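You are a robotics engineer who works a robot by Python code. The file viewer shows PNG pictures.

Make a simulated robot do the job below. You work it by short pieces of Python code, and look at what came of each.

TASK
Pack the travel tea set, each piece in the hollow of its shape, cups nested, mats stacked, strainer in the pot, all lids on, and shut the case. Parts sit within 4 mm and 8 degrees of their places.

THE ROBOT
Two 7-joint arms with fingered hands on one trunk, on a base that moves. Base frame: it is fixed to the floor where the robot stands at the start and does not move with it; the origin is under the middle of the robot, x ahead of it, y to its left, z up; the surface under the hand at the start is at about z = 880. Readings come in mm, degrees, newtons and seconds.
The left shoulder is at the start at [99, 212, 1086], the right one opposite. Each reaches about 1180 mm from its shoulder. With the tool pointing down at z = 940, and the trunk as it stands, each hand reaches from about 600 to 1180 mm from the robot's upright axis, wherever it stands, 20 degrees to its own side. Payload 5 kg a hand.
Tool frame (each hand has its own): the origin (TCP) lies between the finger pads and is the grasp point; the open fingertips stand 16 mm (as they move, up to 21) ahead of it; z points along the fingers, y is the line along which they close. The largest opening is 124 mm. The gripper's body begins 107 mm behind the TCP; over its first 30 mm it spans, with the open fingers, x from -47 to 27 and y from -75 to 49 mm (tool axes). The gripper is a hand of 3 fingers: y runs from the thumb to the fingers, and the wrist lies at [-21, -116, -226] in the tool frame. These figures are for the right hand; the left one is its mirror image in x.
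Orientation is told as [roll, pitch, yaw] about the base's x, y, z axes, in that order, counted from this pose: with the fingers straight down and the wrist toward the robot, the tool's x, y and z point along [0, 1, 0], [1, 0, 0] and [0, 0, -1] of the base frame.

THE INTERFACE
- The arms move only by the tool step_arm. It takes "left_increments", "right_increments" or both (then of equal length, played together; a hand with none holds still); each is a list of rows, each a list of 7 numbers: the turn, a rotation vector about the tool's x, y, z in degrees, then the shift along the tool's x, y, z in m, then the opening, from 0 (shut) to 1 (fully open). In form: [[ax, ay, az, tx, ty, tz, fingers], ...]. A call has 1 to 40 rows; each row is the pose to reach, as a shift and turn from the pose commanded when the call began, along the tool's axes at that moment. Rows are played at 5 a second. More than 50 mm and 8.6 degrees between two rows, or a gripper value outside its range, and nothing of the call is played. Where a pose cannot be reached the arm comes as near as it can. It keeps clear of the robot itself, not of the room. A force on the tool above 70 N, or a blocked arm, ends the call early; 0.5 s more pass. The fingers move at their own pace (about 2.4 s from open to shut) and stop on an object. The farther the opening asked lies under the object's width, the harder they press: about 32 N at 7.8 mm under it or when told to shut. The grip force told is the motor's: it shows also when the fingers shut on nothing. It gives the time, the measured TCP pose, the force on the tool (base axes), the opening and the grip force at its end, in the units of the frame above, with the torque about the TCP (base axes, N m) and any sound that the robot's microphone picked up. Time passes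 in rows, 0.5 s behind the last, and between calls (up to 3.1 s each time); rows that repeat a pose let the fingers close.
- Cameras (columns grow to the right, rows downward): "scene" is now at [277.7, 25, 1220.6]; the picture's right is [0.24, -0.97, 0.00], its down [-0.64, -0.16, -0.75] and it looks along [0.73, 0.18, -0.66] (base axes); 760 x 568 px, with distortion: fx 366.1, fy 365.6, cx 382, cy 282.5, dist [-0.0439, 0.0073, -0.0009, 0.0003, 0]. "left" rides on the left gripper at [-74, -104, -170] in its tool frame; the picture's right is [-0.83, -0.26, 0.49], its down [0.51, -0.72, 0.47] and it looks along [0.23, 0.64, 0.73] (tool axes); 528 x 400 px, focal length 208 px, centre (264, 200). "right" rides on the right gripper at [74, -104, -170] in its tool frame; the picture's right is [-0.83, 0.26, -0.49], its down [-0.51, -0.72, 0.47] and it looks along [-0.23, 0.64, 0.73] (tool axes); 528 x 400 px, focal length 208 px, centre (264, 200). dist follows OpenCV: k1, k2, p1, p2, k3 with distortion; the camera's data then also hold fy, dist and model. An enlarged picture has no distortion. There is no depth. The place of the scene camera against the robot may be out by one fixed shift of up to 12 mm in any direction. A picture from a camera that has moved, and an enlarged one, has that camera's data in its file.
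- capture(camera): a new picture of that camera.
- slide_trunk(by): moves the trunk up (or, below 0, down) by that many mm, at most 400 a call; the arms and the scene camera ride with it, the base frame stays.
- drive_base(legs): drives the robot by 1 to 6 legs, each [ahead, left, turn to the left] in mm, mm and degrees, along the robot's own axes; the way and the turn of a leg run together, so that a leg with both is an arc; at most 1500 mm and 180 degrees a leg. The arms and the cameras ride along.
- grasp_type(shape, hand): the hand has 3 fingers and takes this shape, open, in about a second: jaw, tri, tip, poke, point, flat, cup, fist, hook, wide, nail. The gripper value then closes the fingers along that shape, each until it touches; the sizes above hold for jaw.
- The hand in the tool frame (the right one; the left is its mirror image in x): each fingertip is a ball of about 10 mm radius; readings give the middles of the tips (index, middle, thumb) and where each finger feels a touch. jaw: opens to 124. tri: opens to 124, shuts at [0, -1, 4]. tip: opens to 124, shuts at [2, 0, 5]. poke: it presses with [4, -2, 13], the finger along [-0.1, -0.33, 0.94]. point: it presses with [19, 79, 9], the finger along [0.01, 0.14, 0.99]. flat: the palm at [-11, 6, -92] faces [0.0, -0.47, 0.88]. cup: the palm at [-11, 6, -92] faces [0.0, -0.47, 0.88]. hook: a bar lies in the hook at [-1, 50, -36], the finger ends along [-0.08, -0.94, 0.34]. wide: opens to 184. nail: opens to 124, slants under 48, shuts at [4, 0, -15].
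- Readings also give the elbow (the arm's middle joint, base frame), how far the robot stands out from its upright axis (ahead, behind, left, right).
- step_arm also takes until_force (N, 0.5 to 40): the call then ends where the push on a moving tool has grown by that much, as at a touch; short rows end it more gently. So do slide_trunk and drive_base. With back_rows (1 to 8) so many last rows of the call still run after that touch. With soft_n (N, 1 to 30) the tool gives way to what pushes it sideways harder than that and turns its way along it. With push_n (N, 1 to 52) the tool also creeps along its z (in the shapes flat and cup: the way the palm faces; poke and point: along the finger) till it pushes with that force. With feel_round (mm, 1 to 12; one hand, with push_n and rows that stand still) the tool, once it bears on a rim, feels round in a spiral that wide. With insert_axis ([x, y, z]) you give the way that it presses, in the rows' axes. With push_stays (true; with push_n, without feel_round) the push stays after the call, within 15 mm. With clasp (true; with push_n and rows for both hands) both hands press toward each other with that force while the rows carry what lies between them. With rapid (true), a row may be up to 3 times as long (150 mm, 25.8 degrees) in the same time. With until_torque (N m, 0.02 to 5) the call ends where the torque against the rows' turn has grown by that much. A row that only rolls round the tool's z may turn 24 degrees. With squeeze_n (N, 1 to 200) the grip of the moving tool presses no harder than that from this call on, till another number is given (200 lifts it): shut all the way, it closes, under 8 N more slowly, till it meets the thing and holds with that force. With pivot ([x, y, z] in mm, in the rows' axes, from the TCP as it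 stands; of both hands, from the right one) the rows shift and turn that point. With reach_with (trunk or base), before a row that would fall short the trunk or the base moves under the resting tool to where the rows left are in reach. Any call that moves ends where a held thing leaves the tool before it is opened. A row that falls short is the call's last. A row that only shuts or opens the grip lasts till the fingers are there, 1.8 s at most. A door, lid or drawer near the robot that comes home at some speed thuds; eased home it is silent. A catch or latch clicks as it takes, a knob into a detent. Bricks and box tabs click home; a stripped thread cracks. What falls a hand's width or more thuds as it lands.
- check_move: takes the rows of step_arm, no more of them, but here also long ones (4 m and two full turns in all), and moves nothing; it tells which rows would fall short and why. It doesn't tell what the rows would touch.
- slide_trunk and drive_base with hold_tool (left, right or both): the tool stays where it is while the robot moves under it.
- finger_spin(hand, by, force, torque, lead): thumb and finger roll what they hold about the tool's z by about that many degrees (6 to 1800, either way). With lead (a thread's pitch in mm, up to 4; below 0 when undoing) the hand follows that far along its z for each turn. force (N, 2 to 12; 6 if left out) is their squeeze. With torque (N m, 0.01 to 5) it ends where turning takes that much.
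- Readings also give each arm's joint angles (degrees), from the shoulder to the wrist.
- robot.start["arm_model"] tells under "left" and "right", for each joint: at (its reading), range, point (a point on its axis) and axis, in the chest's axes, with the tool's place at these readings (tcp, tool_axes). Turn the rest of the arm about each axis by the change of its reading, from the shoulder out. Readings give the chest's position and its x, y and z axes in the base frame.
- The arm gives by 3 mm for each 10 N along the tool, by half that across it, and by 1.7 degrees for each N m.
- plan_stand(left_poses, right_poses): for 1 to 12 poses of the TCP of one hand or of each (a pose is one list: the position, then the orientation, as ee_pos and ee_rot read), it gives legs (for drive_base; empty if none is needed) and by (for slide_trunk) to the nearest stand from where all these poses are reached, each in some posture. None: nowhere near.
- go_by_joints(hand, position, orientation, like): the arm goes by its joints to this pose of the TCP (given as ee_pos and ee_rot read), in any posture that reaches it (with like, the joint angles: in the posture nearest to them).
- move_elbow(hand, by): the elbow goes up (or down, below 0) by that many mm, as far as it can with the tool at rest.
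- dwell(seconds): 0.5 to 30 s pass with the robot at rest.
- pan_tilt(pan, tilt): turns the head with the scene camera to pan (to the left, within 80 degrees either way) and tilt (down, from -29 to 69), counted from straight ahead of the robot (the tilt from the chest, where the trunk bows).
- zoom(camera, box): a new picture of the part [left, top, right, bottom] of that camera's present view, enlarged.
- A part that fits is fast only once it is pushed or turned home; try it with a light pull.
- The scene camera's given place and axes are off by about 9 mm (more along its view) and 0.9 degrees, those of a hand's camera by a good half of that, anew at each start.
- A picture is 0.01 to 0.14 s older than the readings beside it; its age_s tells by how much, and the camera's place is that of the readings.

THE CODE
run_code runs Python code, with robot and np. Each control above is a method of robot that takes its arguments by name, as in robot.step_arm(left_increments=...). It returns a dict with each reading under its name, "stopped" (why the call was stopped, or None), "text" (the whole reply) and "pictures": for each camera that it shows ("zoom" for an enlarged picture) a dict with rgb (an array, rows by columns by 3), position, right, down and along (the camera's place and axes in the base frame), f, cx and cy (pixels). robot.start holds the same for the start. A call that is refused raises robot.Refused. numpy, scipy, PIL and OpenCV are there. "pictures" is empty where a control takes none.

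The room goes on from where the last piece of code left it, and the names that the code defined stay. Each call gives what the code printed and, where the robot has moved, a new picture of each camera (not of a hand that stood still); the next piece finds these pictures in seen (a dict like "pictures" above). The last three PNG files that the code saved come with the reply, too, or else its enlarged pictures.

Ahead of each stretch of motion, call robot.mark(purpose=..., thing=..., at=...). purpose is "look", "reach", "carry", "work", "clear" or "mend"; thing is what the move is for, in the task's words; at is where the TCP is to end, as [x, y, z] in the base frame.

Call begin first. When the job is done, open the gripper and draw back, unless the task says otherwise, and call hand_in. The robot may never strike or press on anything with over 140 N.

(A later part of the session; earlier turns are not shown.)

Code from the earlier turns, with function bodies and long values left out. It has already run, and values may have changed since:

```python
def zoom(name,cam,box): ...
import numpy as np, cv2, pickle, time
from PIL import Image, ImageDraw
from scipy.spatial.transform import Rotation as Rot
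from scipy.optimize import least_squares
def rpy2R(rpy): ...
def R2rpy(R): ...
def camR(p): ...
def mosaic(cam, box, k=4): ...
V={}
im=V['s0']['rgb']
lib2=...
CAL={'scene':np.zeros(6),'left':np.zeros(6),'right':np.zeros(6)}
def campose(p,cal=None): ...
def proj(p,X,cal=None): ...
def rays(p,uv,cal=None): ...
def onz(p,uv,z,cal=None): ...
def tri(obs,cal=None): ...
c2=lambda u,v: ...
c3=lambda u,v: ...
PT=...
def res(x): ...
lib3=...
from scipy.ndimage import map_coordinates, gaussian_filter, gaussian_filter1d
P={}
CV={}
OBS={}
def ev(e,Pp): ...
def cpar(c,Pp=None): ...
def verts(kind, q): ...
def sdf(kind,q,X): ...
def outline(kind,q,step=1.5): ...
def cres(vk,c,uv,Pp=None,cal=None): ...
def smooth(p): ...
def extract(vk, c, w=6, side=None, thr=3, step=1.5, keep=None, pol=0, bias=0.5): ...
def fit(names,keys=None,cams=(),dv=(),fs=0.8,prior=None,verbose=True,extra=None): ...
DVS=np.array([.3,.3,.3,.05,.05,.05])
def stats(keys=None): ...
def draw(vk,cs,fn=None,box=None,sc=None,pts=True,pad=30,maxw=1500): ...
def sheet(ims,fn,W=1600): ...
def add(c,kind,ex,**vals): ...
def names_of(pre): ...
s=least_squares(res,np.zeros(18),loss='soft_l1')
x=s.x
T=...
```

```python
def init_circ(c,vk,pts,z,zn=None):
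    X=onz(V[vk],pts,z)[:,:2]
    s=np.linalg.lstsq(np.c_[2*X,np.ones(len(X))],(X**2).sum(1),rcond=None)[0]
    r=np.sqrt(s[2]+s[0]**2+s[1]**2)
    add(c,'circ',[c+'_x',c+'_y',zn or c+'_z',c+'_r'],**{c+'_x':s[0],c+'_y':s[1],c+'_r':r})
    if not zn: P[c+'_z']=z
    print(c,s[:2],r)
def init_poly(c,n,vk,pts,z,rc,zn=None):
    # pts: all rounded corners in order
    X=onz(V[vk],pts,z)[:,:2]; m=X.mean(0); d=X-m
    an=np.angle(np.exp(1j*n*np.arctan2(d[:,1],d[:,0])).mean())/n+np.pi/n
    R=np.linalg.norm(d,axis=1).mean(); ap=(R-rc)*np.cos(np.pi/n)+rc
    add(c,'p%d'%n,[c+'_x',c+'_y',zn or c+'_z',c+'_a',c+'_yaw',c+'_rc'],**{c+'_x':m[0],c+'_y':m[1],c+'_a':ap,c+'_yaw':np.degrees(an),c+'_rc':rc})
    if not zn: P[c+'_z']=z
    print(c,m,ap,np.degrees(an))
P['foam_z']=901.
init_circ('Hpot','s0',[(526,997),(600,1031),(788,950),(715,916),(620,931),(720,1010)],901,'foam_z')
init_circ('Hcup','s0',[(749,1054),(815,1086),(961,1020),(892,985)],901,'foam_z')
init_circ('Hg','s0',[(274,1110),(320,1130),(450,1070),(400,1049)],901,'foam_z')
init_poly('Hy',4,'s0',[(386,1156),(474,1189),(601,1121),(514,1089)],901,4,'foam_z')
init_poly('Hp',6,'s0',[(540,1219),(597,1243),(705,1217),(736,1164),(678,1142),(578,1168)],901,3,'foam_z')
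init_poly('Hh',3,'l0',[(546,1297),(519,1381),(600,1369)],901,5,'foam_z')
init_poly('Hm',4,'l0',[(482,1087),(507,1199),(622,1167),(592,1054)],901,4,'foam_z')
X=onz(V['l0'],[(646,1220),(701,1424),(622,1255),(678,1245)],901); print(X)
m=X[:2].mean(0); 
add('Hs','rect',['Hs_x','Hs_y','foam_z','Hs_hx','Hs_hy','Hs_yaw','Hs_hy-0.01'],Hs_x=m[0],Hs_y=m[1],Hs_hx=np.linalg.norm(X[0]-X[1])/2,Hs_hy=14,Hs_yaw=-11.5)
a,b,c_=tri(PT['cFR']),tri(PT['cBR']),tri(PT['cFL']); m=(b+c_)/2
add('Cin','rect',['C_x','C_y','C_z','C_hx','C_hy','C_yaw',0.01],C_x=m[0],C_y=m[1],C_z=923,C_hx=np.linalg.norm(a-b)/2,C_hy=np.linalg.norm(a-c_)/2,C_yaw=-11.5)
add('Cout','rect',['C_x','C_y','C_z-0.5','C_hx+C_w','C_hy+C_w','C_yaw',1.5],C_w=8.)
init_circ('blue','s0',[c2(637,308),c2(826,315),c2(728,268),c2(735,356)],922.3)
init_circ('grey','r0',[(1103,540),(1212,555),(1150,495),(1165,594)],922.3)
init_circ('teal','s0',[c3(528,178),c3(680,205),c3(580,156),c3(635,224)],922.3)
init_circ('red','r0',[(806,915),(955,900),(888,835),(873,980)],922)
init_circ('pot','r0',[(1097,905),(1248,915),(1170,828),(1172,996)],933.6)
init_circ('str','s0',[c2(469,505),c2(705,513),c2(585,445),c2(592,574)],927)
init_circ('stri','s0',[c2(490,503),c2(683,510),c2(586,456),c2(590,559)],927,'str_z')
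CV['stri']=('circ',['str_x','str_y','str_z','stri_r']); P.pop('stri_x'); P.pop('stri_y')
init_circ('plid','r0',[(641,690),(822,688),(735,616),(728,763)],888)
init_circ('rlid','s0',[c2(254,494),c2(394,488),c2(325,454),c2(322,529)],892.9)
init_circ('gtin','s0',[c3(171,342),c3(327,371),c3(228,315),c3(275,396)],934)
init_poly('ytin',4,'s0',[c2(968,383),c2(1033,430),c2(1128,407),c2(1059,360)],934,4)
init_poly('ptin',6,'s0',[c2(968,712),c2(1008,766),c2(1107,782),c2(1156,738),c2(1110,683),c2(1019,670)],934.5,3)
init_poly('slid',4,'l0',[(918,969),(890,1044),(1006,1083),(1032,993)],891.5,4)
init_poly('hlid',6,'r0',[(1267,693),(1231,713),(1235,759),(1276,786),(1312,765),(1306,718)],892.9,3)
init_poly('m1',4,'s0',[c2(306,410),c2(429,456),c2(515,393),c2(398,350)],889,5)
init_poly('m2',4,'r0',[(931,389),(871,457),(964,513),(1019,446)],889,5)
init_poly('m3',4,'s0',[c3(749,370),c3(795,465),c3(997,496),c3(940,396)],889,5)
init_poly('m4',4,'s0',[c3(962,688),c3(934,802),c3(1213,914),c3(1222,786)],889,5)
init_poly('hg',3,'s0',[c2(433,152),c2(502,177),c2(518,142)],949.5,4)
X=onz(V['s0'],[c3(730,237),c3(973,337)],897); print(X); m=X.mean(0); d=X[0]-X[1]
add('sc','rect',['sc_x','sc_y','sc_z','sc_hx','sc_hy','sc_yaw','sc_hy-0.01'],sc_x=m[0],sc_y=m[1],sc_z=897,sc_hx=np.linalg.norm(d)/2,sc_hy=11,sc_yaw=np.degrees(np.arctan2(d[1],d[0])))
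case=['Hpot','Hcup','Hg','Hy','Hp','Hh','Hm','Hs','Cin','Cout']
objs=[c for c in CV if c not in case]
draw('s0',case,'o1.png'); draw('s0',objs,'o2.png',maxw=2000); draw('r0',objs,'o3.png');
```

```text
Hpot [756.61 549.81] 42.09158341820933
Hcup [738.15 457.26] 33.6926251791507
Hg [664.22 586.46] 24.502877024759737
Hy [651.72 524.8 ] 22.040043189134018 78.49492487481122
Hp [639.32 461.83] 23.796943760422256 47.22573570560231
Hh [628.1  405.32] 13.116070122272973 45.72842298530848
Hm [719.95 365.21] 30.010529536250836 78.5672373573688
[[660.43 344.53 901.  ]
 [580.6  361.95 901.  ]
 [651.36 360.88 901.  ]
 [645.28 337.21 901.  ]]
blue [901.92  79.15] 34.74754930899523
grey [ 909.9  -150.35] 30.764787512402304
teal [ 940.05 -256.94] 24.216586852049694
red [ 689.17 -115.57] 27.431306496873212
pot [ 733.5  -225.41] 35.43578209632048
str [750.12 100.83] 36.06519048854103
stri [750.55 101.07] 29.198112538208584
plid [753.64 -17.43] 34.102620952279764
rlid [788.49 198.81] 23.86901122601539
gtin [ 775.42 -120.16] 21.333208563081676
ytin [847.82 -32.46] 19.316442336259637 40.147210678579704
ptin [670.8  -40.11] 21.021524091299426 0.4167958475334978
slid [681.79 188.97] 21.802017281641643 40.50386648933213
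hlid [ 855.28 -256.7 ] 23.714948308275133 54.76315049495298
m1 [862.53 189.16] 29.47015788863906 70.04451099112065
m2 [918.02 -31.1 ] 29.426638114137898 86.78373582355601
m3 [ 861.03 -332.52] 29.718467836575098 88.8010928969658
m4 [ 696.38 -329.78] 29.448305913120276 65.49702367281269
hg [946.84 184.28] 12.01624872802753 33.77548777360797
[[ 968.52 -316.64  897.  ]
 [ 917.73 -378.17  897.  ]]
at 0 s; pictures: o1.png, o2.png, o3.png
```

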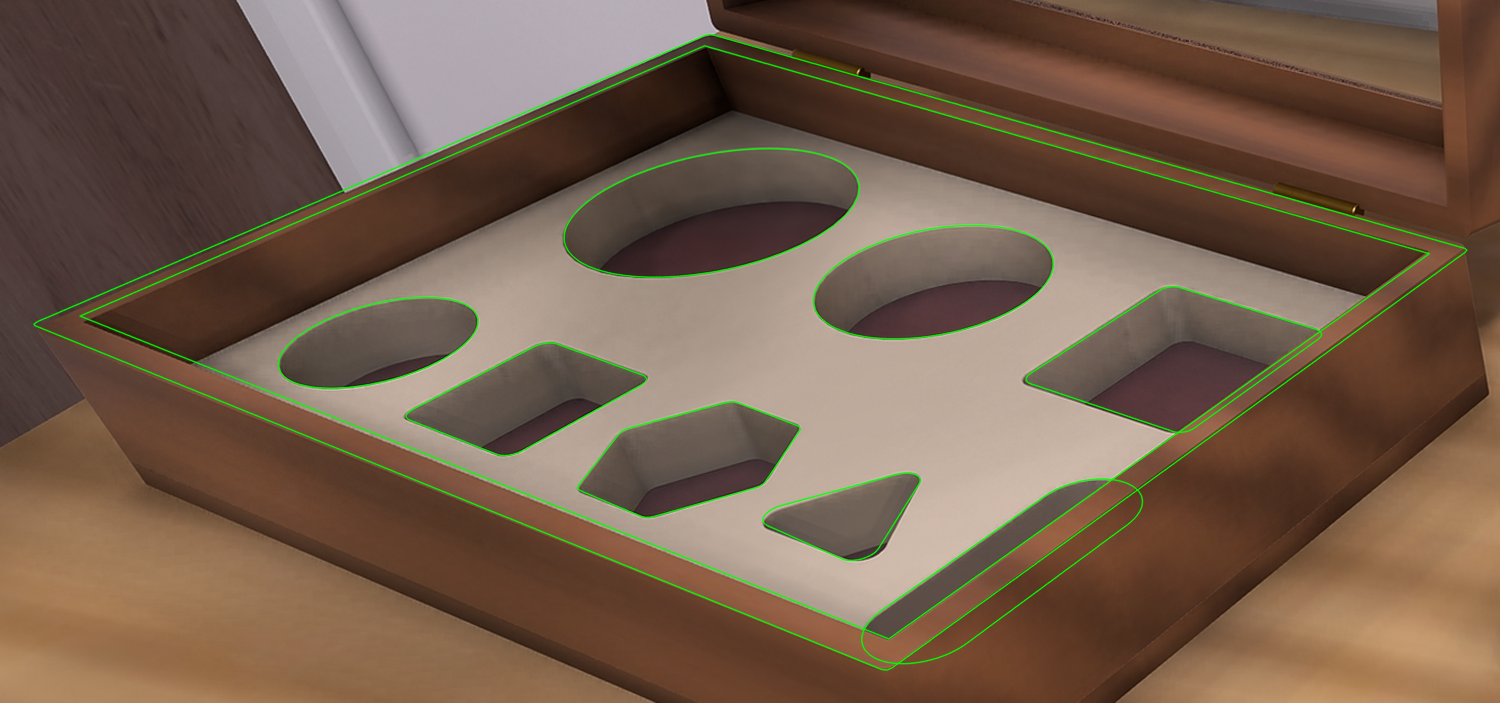

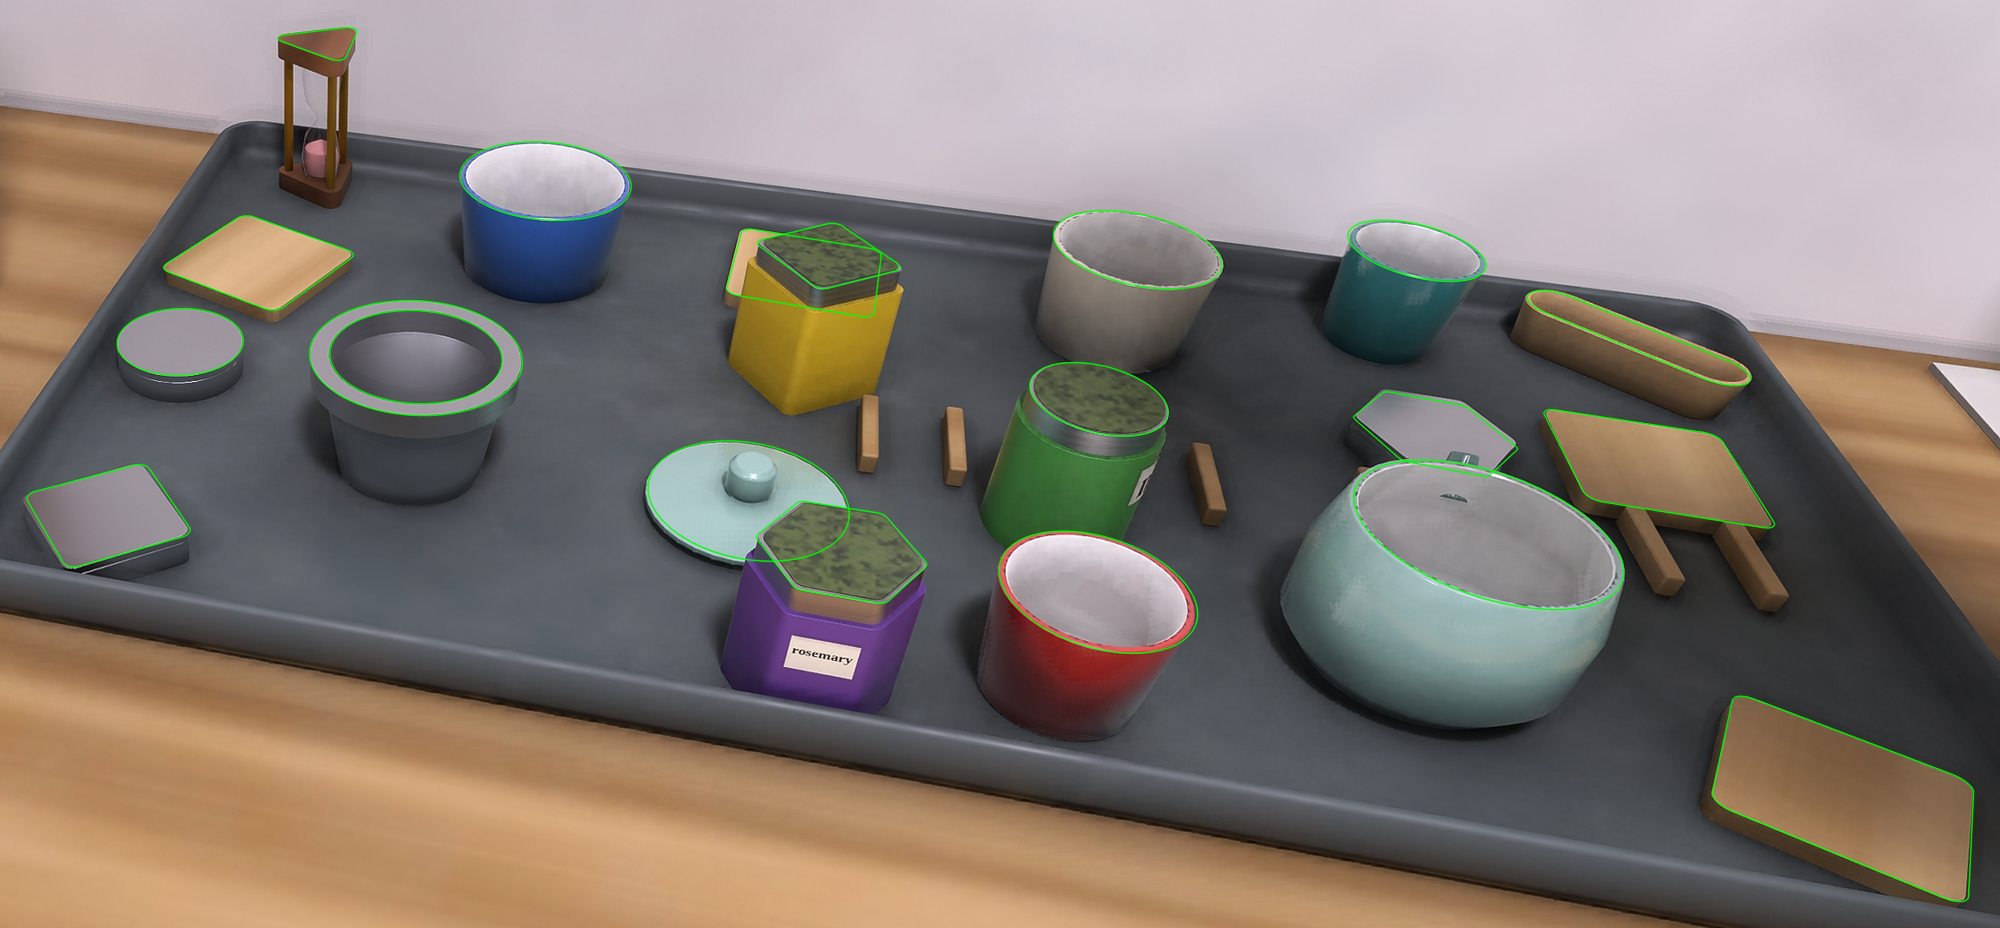

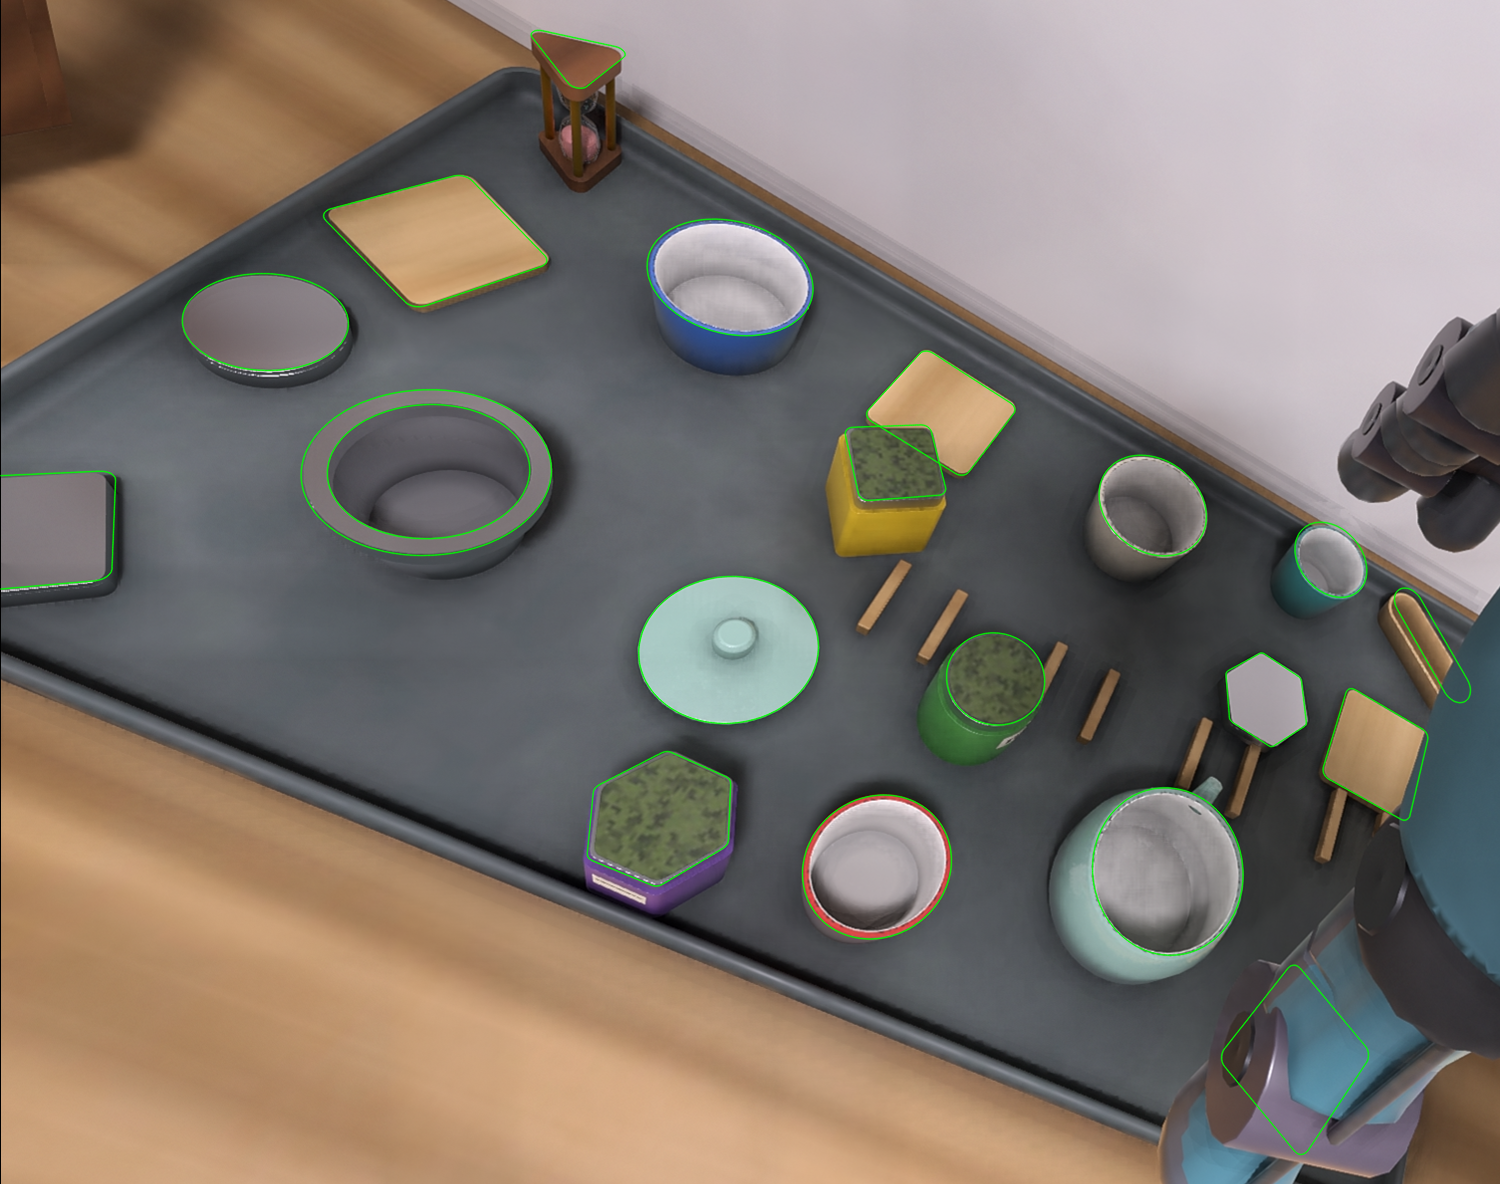

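```python
V['l0']['mask']=[[(0,590),(90,690),(290,840),(290,900),(200,950),(170,1000),(255,1190),(300,1270),(400,1345),(485,1500),(480,1620),(340,1620),(220,1520),(60,1410),(0,1380)]]
V['r0']['mask']=[[(1700,200),(1330,480),(1440,600),(1500,640),(1425,740),(1400,860),(1350,930),(1160,1170),(1160,1300),(1700,1300)]]
def link(c,idx,new,val=None):
    old=CV[c][1][idx]; 
    if new not in P: P[new]=P[old] if val is None else val
    CV[c][1][idx]=new
    if old!=new and isinstance(old,str): P.pop(old,None)
for m in ['m1','m2','m3','m4']: link(m,2,'mat_z'); link(m,3,'mat_a'); link(m,5,'mat_rc')
for m in ['rlid','slid','hlid']: link(m,2,'lid_z')
for m in ['gtin','ytin','ptin']: link(m,2,'tin_z')
for m in ['blue','grey','teal','red']:
    link(m,2,'cup_z'); add(m+'i','circ',[m+'_x',m+'_y','cup_z',m+'_r-cup_w'],cup_w=2.2)
P['sc_z']=901; X=onz(V['s0'],[c3(730,237),c3(973,337)],901); P['sc_x'],P['sc_y']=X.mean(0)[:2]
def notin(poly): 
    poly=np.array(poly,np.float32)
    return lambda uv,X,N: np.array([cv2.pointPolygonTest(poly,(float(a),float(b)),False)<0 for a,b in uv])
wallmask=notin([(1300,990),(1400,1100),(900,1500),(790,1358)])
SPEC={}
for c in ['Hpot','Hcup','Hg','Hy','Hp','Hh','Cin']: SPEC[('s0',c)]={}
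for c in ['Hm','Hs']: SPEC[('s0',c)]=dict(keep=wallmask)
for c in ['Hpot','Hcup','Hg','Hp','Hh','Hm','Hs','Cin']: SPEC[('l0',c)]={}
for c,vs in dict(blue='slr',grey='slr',teal='slr',red='sr').items():
    for v in vs: SPEC[(v+'0',c)]=dict(side='far',w=3); SPEC[(v+'0',c+'i')]=dict(w=3,pol=-1)
for c,vs in dict(pot='sr',str='slr',stri='slr',plid='slr',rlid='slr',gtin='sr',ytin='slr',ptin='sr',slid='slr',hlid='sr',m1='slr',m2='slr',m3='sr',m4='s',hg='slr',sc='sr').items():
    for v in vs: SPEC[(v+'0',c)]={}
SPEC[('s0','m2')]=dict(keep=lambda uv,X,N:(uv[:,0]<2290)&((uv[:,0]<2248)|(uv[:,1]<972)))
SPEC[('r0','m2')]=dict(keep=lambda uv,X,N:(uv[:,0]>950)|(uv[:,1]<462))
SPEC[('l0','m2')]=dict(keep=lambda uv,X,N:(uv[:,0]<1120))
SPEC[('s0','plid')]=dict(keep=lambda uv,X,N:(uv[:,0]<2245)|(uv[:,1]<1265))
SPEC[('s0','hlid')]=dict(keep=lambda uv,X,N:(uv[:,1]<1213))
for v in 'sr':
    SPEC[(v+'0','pot')]=dict(side='far'); SPEC[(v+'0','gtin')]=dict(side='far'); SPEC[(v+'0','ptin')]=dict(side='far')
def allnames(cs):
    out=[]
    for c in cs:
        for e in CV[c][1]:
            if isinstance(e,str):
                import re
                for n in re.findall(r'[A-Za-z_][A-Za-z_0-9]*',e):
                    if n in P and n not in out: out.append(n)
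    return out
def reextract(keys,w=None):
    for k in keys:
        a=dict(SPEC[k]); 
        if w: a['w']=min(a.get('w',w),w)
        extract(k[0],k[1],**a)
for it,w in enumerate([6,4,3]):
    reextract(SPEC,w); t=time.time()
    fit(allnames({k[1] for k in OBS}),cams=('scene','left','right'),verbose=it==2,prior={'C_yaw':(-11.5,3)}); print(time.time()-t)
stats()
draw('l0',case[:-1],'o1.png'); 
sheet([draw('s0',[c],pad=15,sc=1.5) for c in objs],'o2.png');sheet([draw('r0',[c],pad=15,sc=2) for c in objs if c!='m4'],'o3.png')
```

```text
106.04922461509705
47.168372631073
grey_x=906.99(4.04)  grey_y=-148.03(3.16)  cup_z=923.25(4.22)  grey_r=30.66(0.29)  cup_w=1.74(0.07)  str_x=749.63(2.84)  str_y=102.81(2.11)  str_z=928.50(4.17)  stri_r=29.29(0.26)  Hg_x=663.69(2.86)  Hg_y=586.76(4.78)  foam_z=904.95(4.36)  Hg_r=24.20(0.24)  Hcup_x=736.02(3.00)  Hcup_y=456.94(3.82)  Hcup_r=33.27(0.30)  m3_x=858.58(3.85)  m3_y=-328.98(4.35)  mat_z=889.21(4.48)  mat_a=29.30(0.26)  m3_yaw=88.06(0.41)  mat_rc=5.32(0.38)  plid_x=752.74(2.89)  plid_y=-14.66(2.32)  plid_z=888.20(4.49)  plid_r=34.27(0.31)  blue_x=900.95(3.90)  blue_y=80.99(2.33)  blue_r=33.99(0.31)  m2_x=917.96(4.06)  m2_y=-28.33(2.59)  m2_yaw=87.06(0.34)  teal_x=935.53(4.33)  teal_y=-253.71(3.88)  teal_r=23.36(0.23)  ytin_x=845.08(3.50)  ytin_y=-30.84(2.49)  tin_z=935.40(4.12)  ytin_a=19.40(0.19)  ytin_yaw=37.64(0.52)  ytin_rc=4.18(0.67)  red_x=688.32(2.57)  red_y=-112.62(2.72)  red_r=26.95(0.25)  str_r=35.77(0.32)  C_x=690.57(2.78)  C_y=466.17(3.87)  C_z=927.42(4.19)  C_hx=97.67(0.86)  C_hy=148.15(1.31)  C_yaw=-11.46(0.19)  rlid_x=786.74(3.11)  rlid_y=200.34(2.36)  lid_z=895.22(4.43)  rlid_r=23.81(0.22)  hlid_x=852.26(3.73)  hlid_y=-252.92(3.79)  hlid_a=23.45(0.23)  hlid_yaw=57.61(0.78)  hlid_rc=5.04(2.00)  sc_x=932.23(4.43)  sc_y=-339.45(4.51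)  sc_z=901.20(4.40)  sc_hx=39.54(0.40)  sc_hy=12.67(0.20)  sc_yaw=51.92(0.51)  Hp_x=638.46(2.55)  Hp_y=462.35(3.81)  Hp_a=23.69(0.22)  Hp_yaw=48.59(0.65)  Hp_rc=4.48(1.67)  Hm_x=717.56(2.79)  Hm_y=366.05(3.17)  Hm_a=30.17(0.28)  Hm_yaw=78.53(0.37)  Hm_rc=5.01(0.85)  m1_x=864.00(3.64)  m1_y=192.00(2.43)  m1_yaw=69.73(0.35)  ptin_x=670.57(2.43)  ptin_y=-38.19(2.33)  ptin_a=20.85(0.20)  ptin_yaw=-1.24(0.60)  ptin_rc=4.02(1.64)  slid_x=678.74(2.47)  slid_y=190.92(2.22)  slid_a=21.83(0.20)  slid_yaw=41.70(0.33)  slid_rc=4.26(0.49)  hg_x=943.70(4.23)  hg_y=185.93(2.54)  hg_z=951.59(4.01)  hg_a=12.06(0.14)  hg_yaw=32.36(0.68)  hg_rc=5.14(0.31)  Hpot_x=754.83(3.23)  Hpot_y=549.76(4.53)  Hpot_r=41.82(0.38)  Hy_x=651.30(2.70)  Hy_y=525.59(4.30)  Hy_a=22.15(0.23)  Hy_yaw=78.61(0.60)  Hy_rc=4.00(0.97)  Hs_x=618.60(2.35)  Hs_y=354.26(3.04)  Hs_hx=40.47(0.40)  Hs_hy=13.30(0.15)  Hs_yaw=-11.41(0.30)  gtin_x=773.22(3.07)  gtin_y=-117.54(2.82)  gtin_r=21.44(0.26)  pot_x=730.32(2.91)  pot_y=-221.17(3.46)  pot_z=935.25(4.13)  pot_r=36.07(0.35)  m4_x=695.18(2.87)  m4_y=-326.60(4.22)  m4_yaw=65.00(0.34)  Hh_x=626.81(2.43)  Hh_y=405.02(3.39)  Hh_a=13.12(0.14)  Hh_yaw=48.50(0.50)  Hh_rc=5.15(0.26)
scene [ 7.65 -7.88 -4.27 -0.01  0.63 -0.74] [2.14 2.99 2.19 0.03 0.14 0.12]
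left [-1.22  2.07 -2.06 -0.36 -0.45  0.1 ] [2.51 2.21 2.03 0.11 0.1  0.14]
right [-1.34  0.33  3.39 -0.13  0.23  0.49] [2.48 2.1  2.08 0.11 0.11 0.14]
82.67786693572998
('s0', 'Hpot') 175 med -0.23 mad 0.27 | ('s0', 'Hcup') 139 med -0.03 mad 0.23 | ('s0', 'Hg') 101 med -0.22 mad 0.25 | ('s0', 'Hy') 116 med -0.01 mad 0.12 | ('s0', 'Hp') 108 med 0.01 mad 0.23 | ('s0', 'Hh') 78 med 0.14 mad 0.23 | ('s0', 'Cin') 650 med 0.00 mad 0.24 | ('s0', 'Hm') 107 med 0.02 mad 0.02 | ('s0', 'Hs') 49 med 0.03 mad 0.03 | ('l0', 'Hpot') 50 med 0.00 mad 0.02 | ('l0', 'Hcup') 139 med -0.01 mad 0.02 | ('l0', 'Hp') 66 med -0.03 mad 0.03 | ('l0', 'Hh') 78 med -0.23 mad 0.23 | ('l0', 'Hm') 156 med 0.02 mad 0.02 | ('l0', 'Hs') 128 med 0.00 mad 0.18 | ('l0', 'Cin') 402 med -0.01 mad 0.20 | ('s0', 'blue') 67 med -1.95 mad 1.95 | ('s0', 'bluei') 135 med -0.28 mad 0.28 | ('l0', 'blue') 67 med 0.02 mad 0.58 | ('l0', 'bluei') 130 med -0.00 mad 0.25 | ('r0', 'blue') 69 med 0.05 mad 0.55 | ('r0', 'bluei') 135 med 0.01 mad 0.23 | ('s0', 'grey') 53 med -0.62 mad 0.66 | ('s0', 'greyi') 66 med 2.20 mad 2.20 | ('l0', 'grey') 60 med 0.03 mad 0.06 | ('l0', 'greyi') 66 med 2.49 mad 2.49 | ('r0', 'grey') 62 med 0.19 mad 0.19 | ('r0', 'greyi') 73 med 2.71 mad 2.71 | ('s0', 'teal') 45 med -0.39 mad 0.63 | ('s0', 'teali') 86 med 0.36 mad 0.59 | ('l0', 'teal') 37 med -0.13 mad 0.17 | ('l0', 'teali') 71 med 0.08 mad 0.11 | ('r0', 'teal') 46 med -1.91 mad 1.91 | ('r0', 'teali') 86 med 0.27 mad 0.29 | ('s0', 'red') 54 med -0.20 mad 0.22 | ('s0', 'redi') 105 med -0.26 mad 0.26 | ('r0', 'red') 60 med 0.29 mad 0.29 | ('r0', 'redi') 105 med -0.01 mad 0.05 | ('s0', 'pot') 65 med -0.00 mad 0.24 | ('r0', 'pot') 76 med 0.01 mad 0.24 | ('s0', 'str') 149 med -0.01 mad 0.01 | ('l0', 'str') 149 med -0.00 mad 0.01 | ('r0', 'str') 149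 med -0.01 mad 0.02 | ('s0', 'stri') 122 med -0.00 mad 0.01 | ('l0', 'stri') 122 med -0.00 mad 0.02 | ('r0', 'stri') 122 med 0.00 mad 0.01 | ('s0', 'plid') 99 med 0.02 mad 0.03 | ('l0', 'plid') 143 med 0.01 mad 0.22 | ('r0', 'plid') 143 med -0.03 mad 0.03 | ('s0', 'rlid') 99 med -0.01 mad 0.24 | ('l0', 'rlid') 99 med 0.01 mad 0.01 | ('r0', 'rlid') 99 med 0.01 mad 0.24 | ('s0', 'gtin') 40 med -0.02 mad 0.20 | ('r0', 'gtin') 43 med 0.01 mad 0.23 | ('s0', 'ytin') 100 med -0.26 mad 0.28 | ('l0', 'ytin') 99 med -0.04 mad 0.42 | ('r0', 'ytin') 100 med 0.19 mad 0.29 | ('s0', 'ptin') 45 med -0.08 mad 0.15 | ('r0', 'ptin') 59 med 0.20 mad 0.24 | ('s0', 'slid') 112 med -0.01 mad 0.24 | ('l0', 'slid') 112 med 0.00 mad 0.03 | ('r0', 'slid') 57 med 0.00 mad 0.25 | ('s0', 'hlid') 73 med -0.04 mad 0.10 | ('r0', 'hlid') 108 med 0.22 mad 0.22 | ('s0', 'm1') 148 med -0.01 mad 0.02 | ('l0', 'm1') 148 med 0.22 mad 0.22 | ('r0', 'm1') 148 med 0.02 mad 0.05 | ('s0', 'm2') 49 med -0.06 mad 0.07 | ('l0', 'm2') 112 med 0.20 mad 0.20 | ('r0', 'm2') 121 med 0.20 mad 0.20 | ('s0', 'm3') 147 med -0.01 mad 0.02 | ('r0', 'm3') 99 med 0.19 mad 0.19 | ('s0', 'm4') 148 med -0.01 mad 0.24 | ('s0', 'hg') 72 med 0.01 mad 0.24 | ('l0', 'hg') 72 med -0.01 mad 0.24 | ('r0', 'hg') 72 med -0.01 mad 0.04 | ('s0', 'sc') 126 med 0.02 mad 0.04 | ('r0', 'sc') 83 med -0.00 mad 0.03 |
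at 0 s; pictures: o1.png, o2.png, o3.png
```

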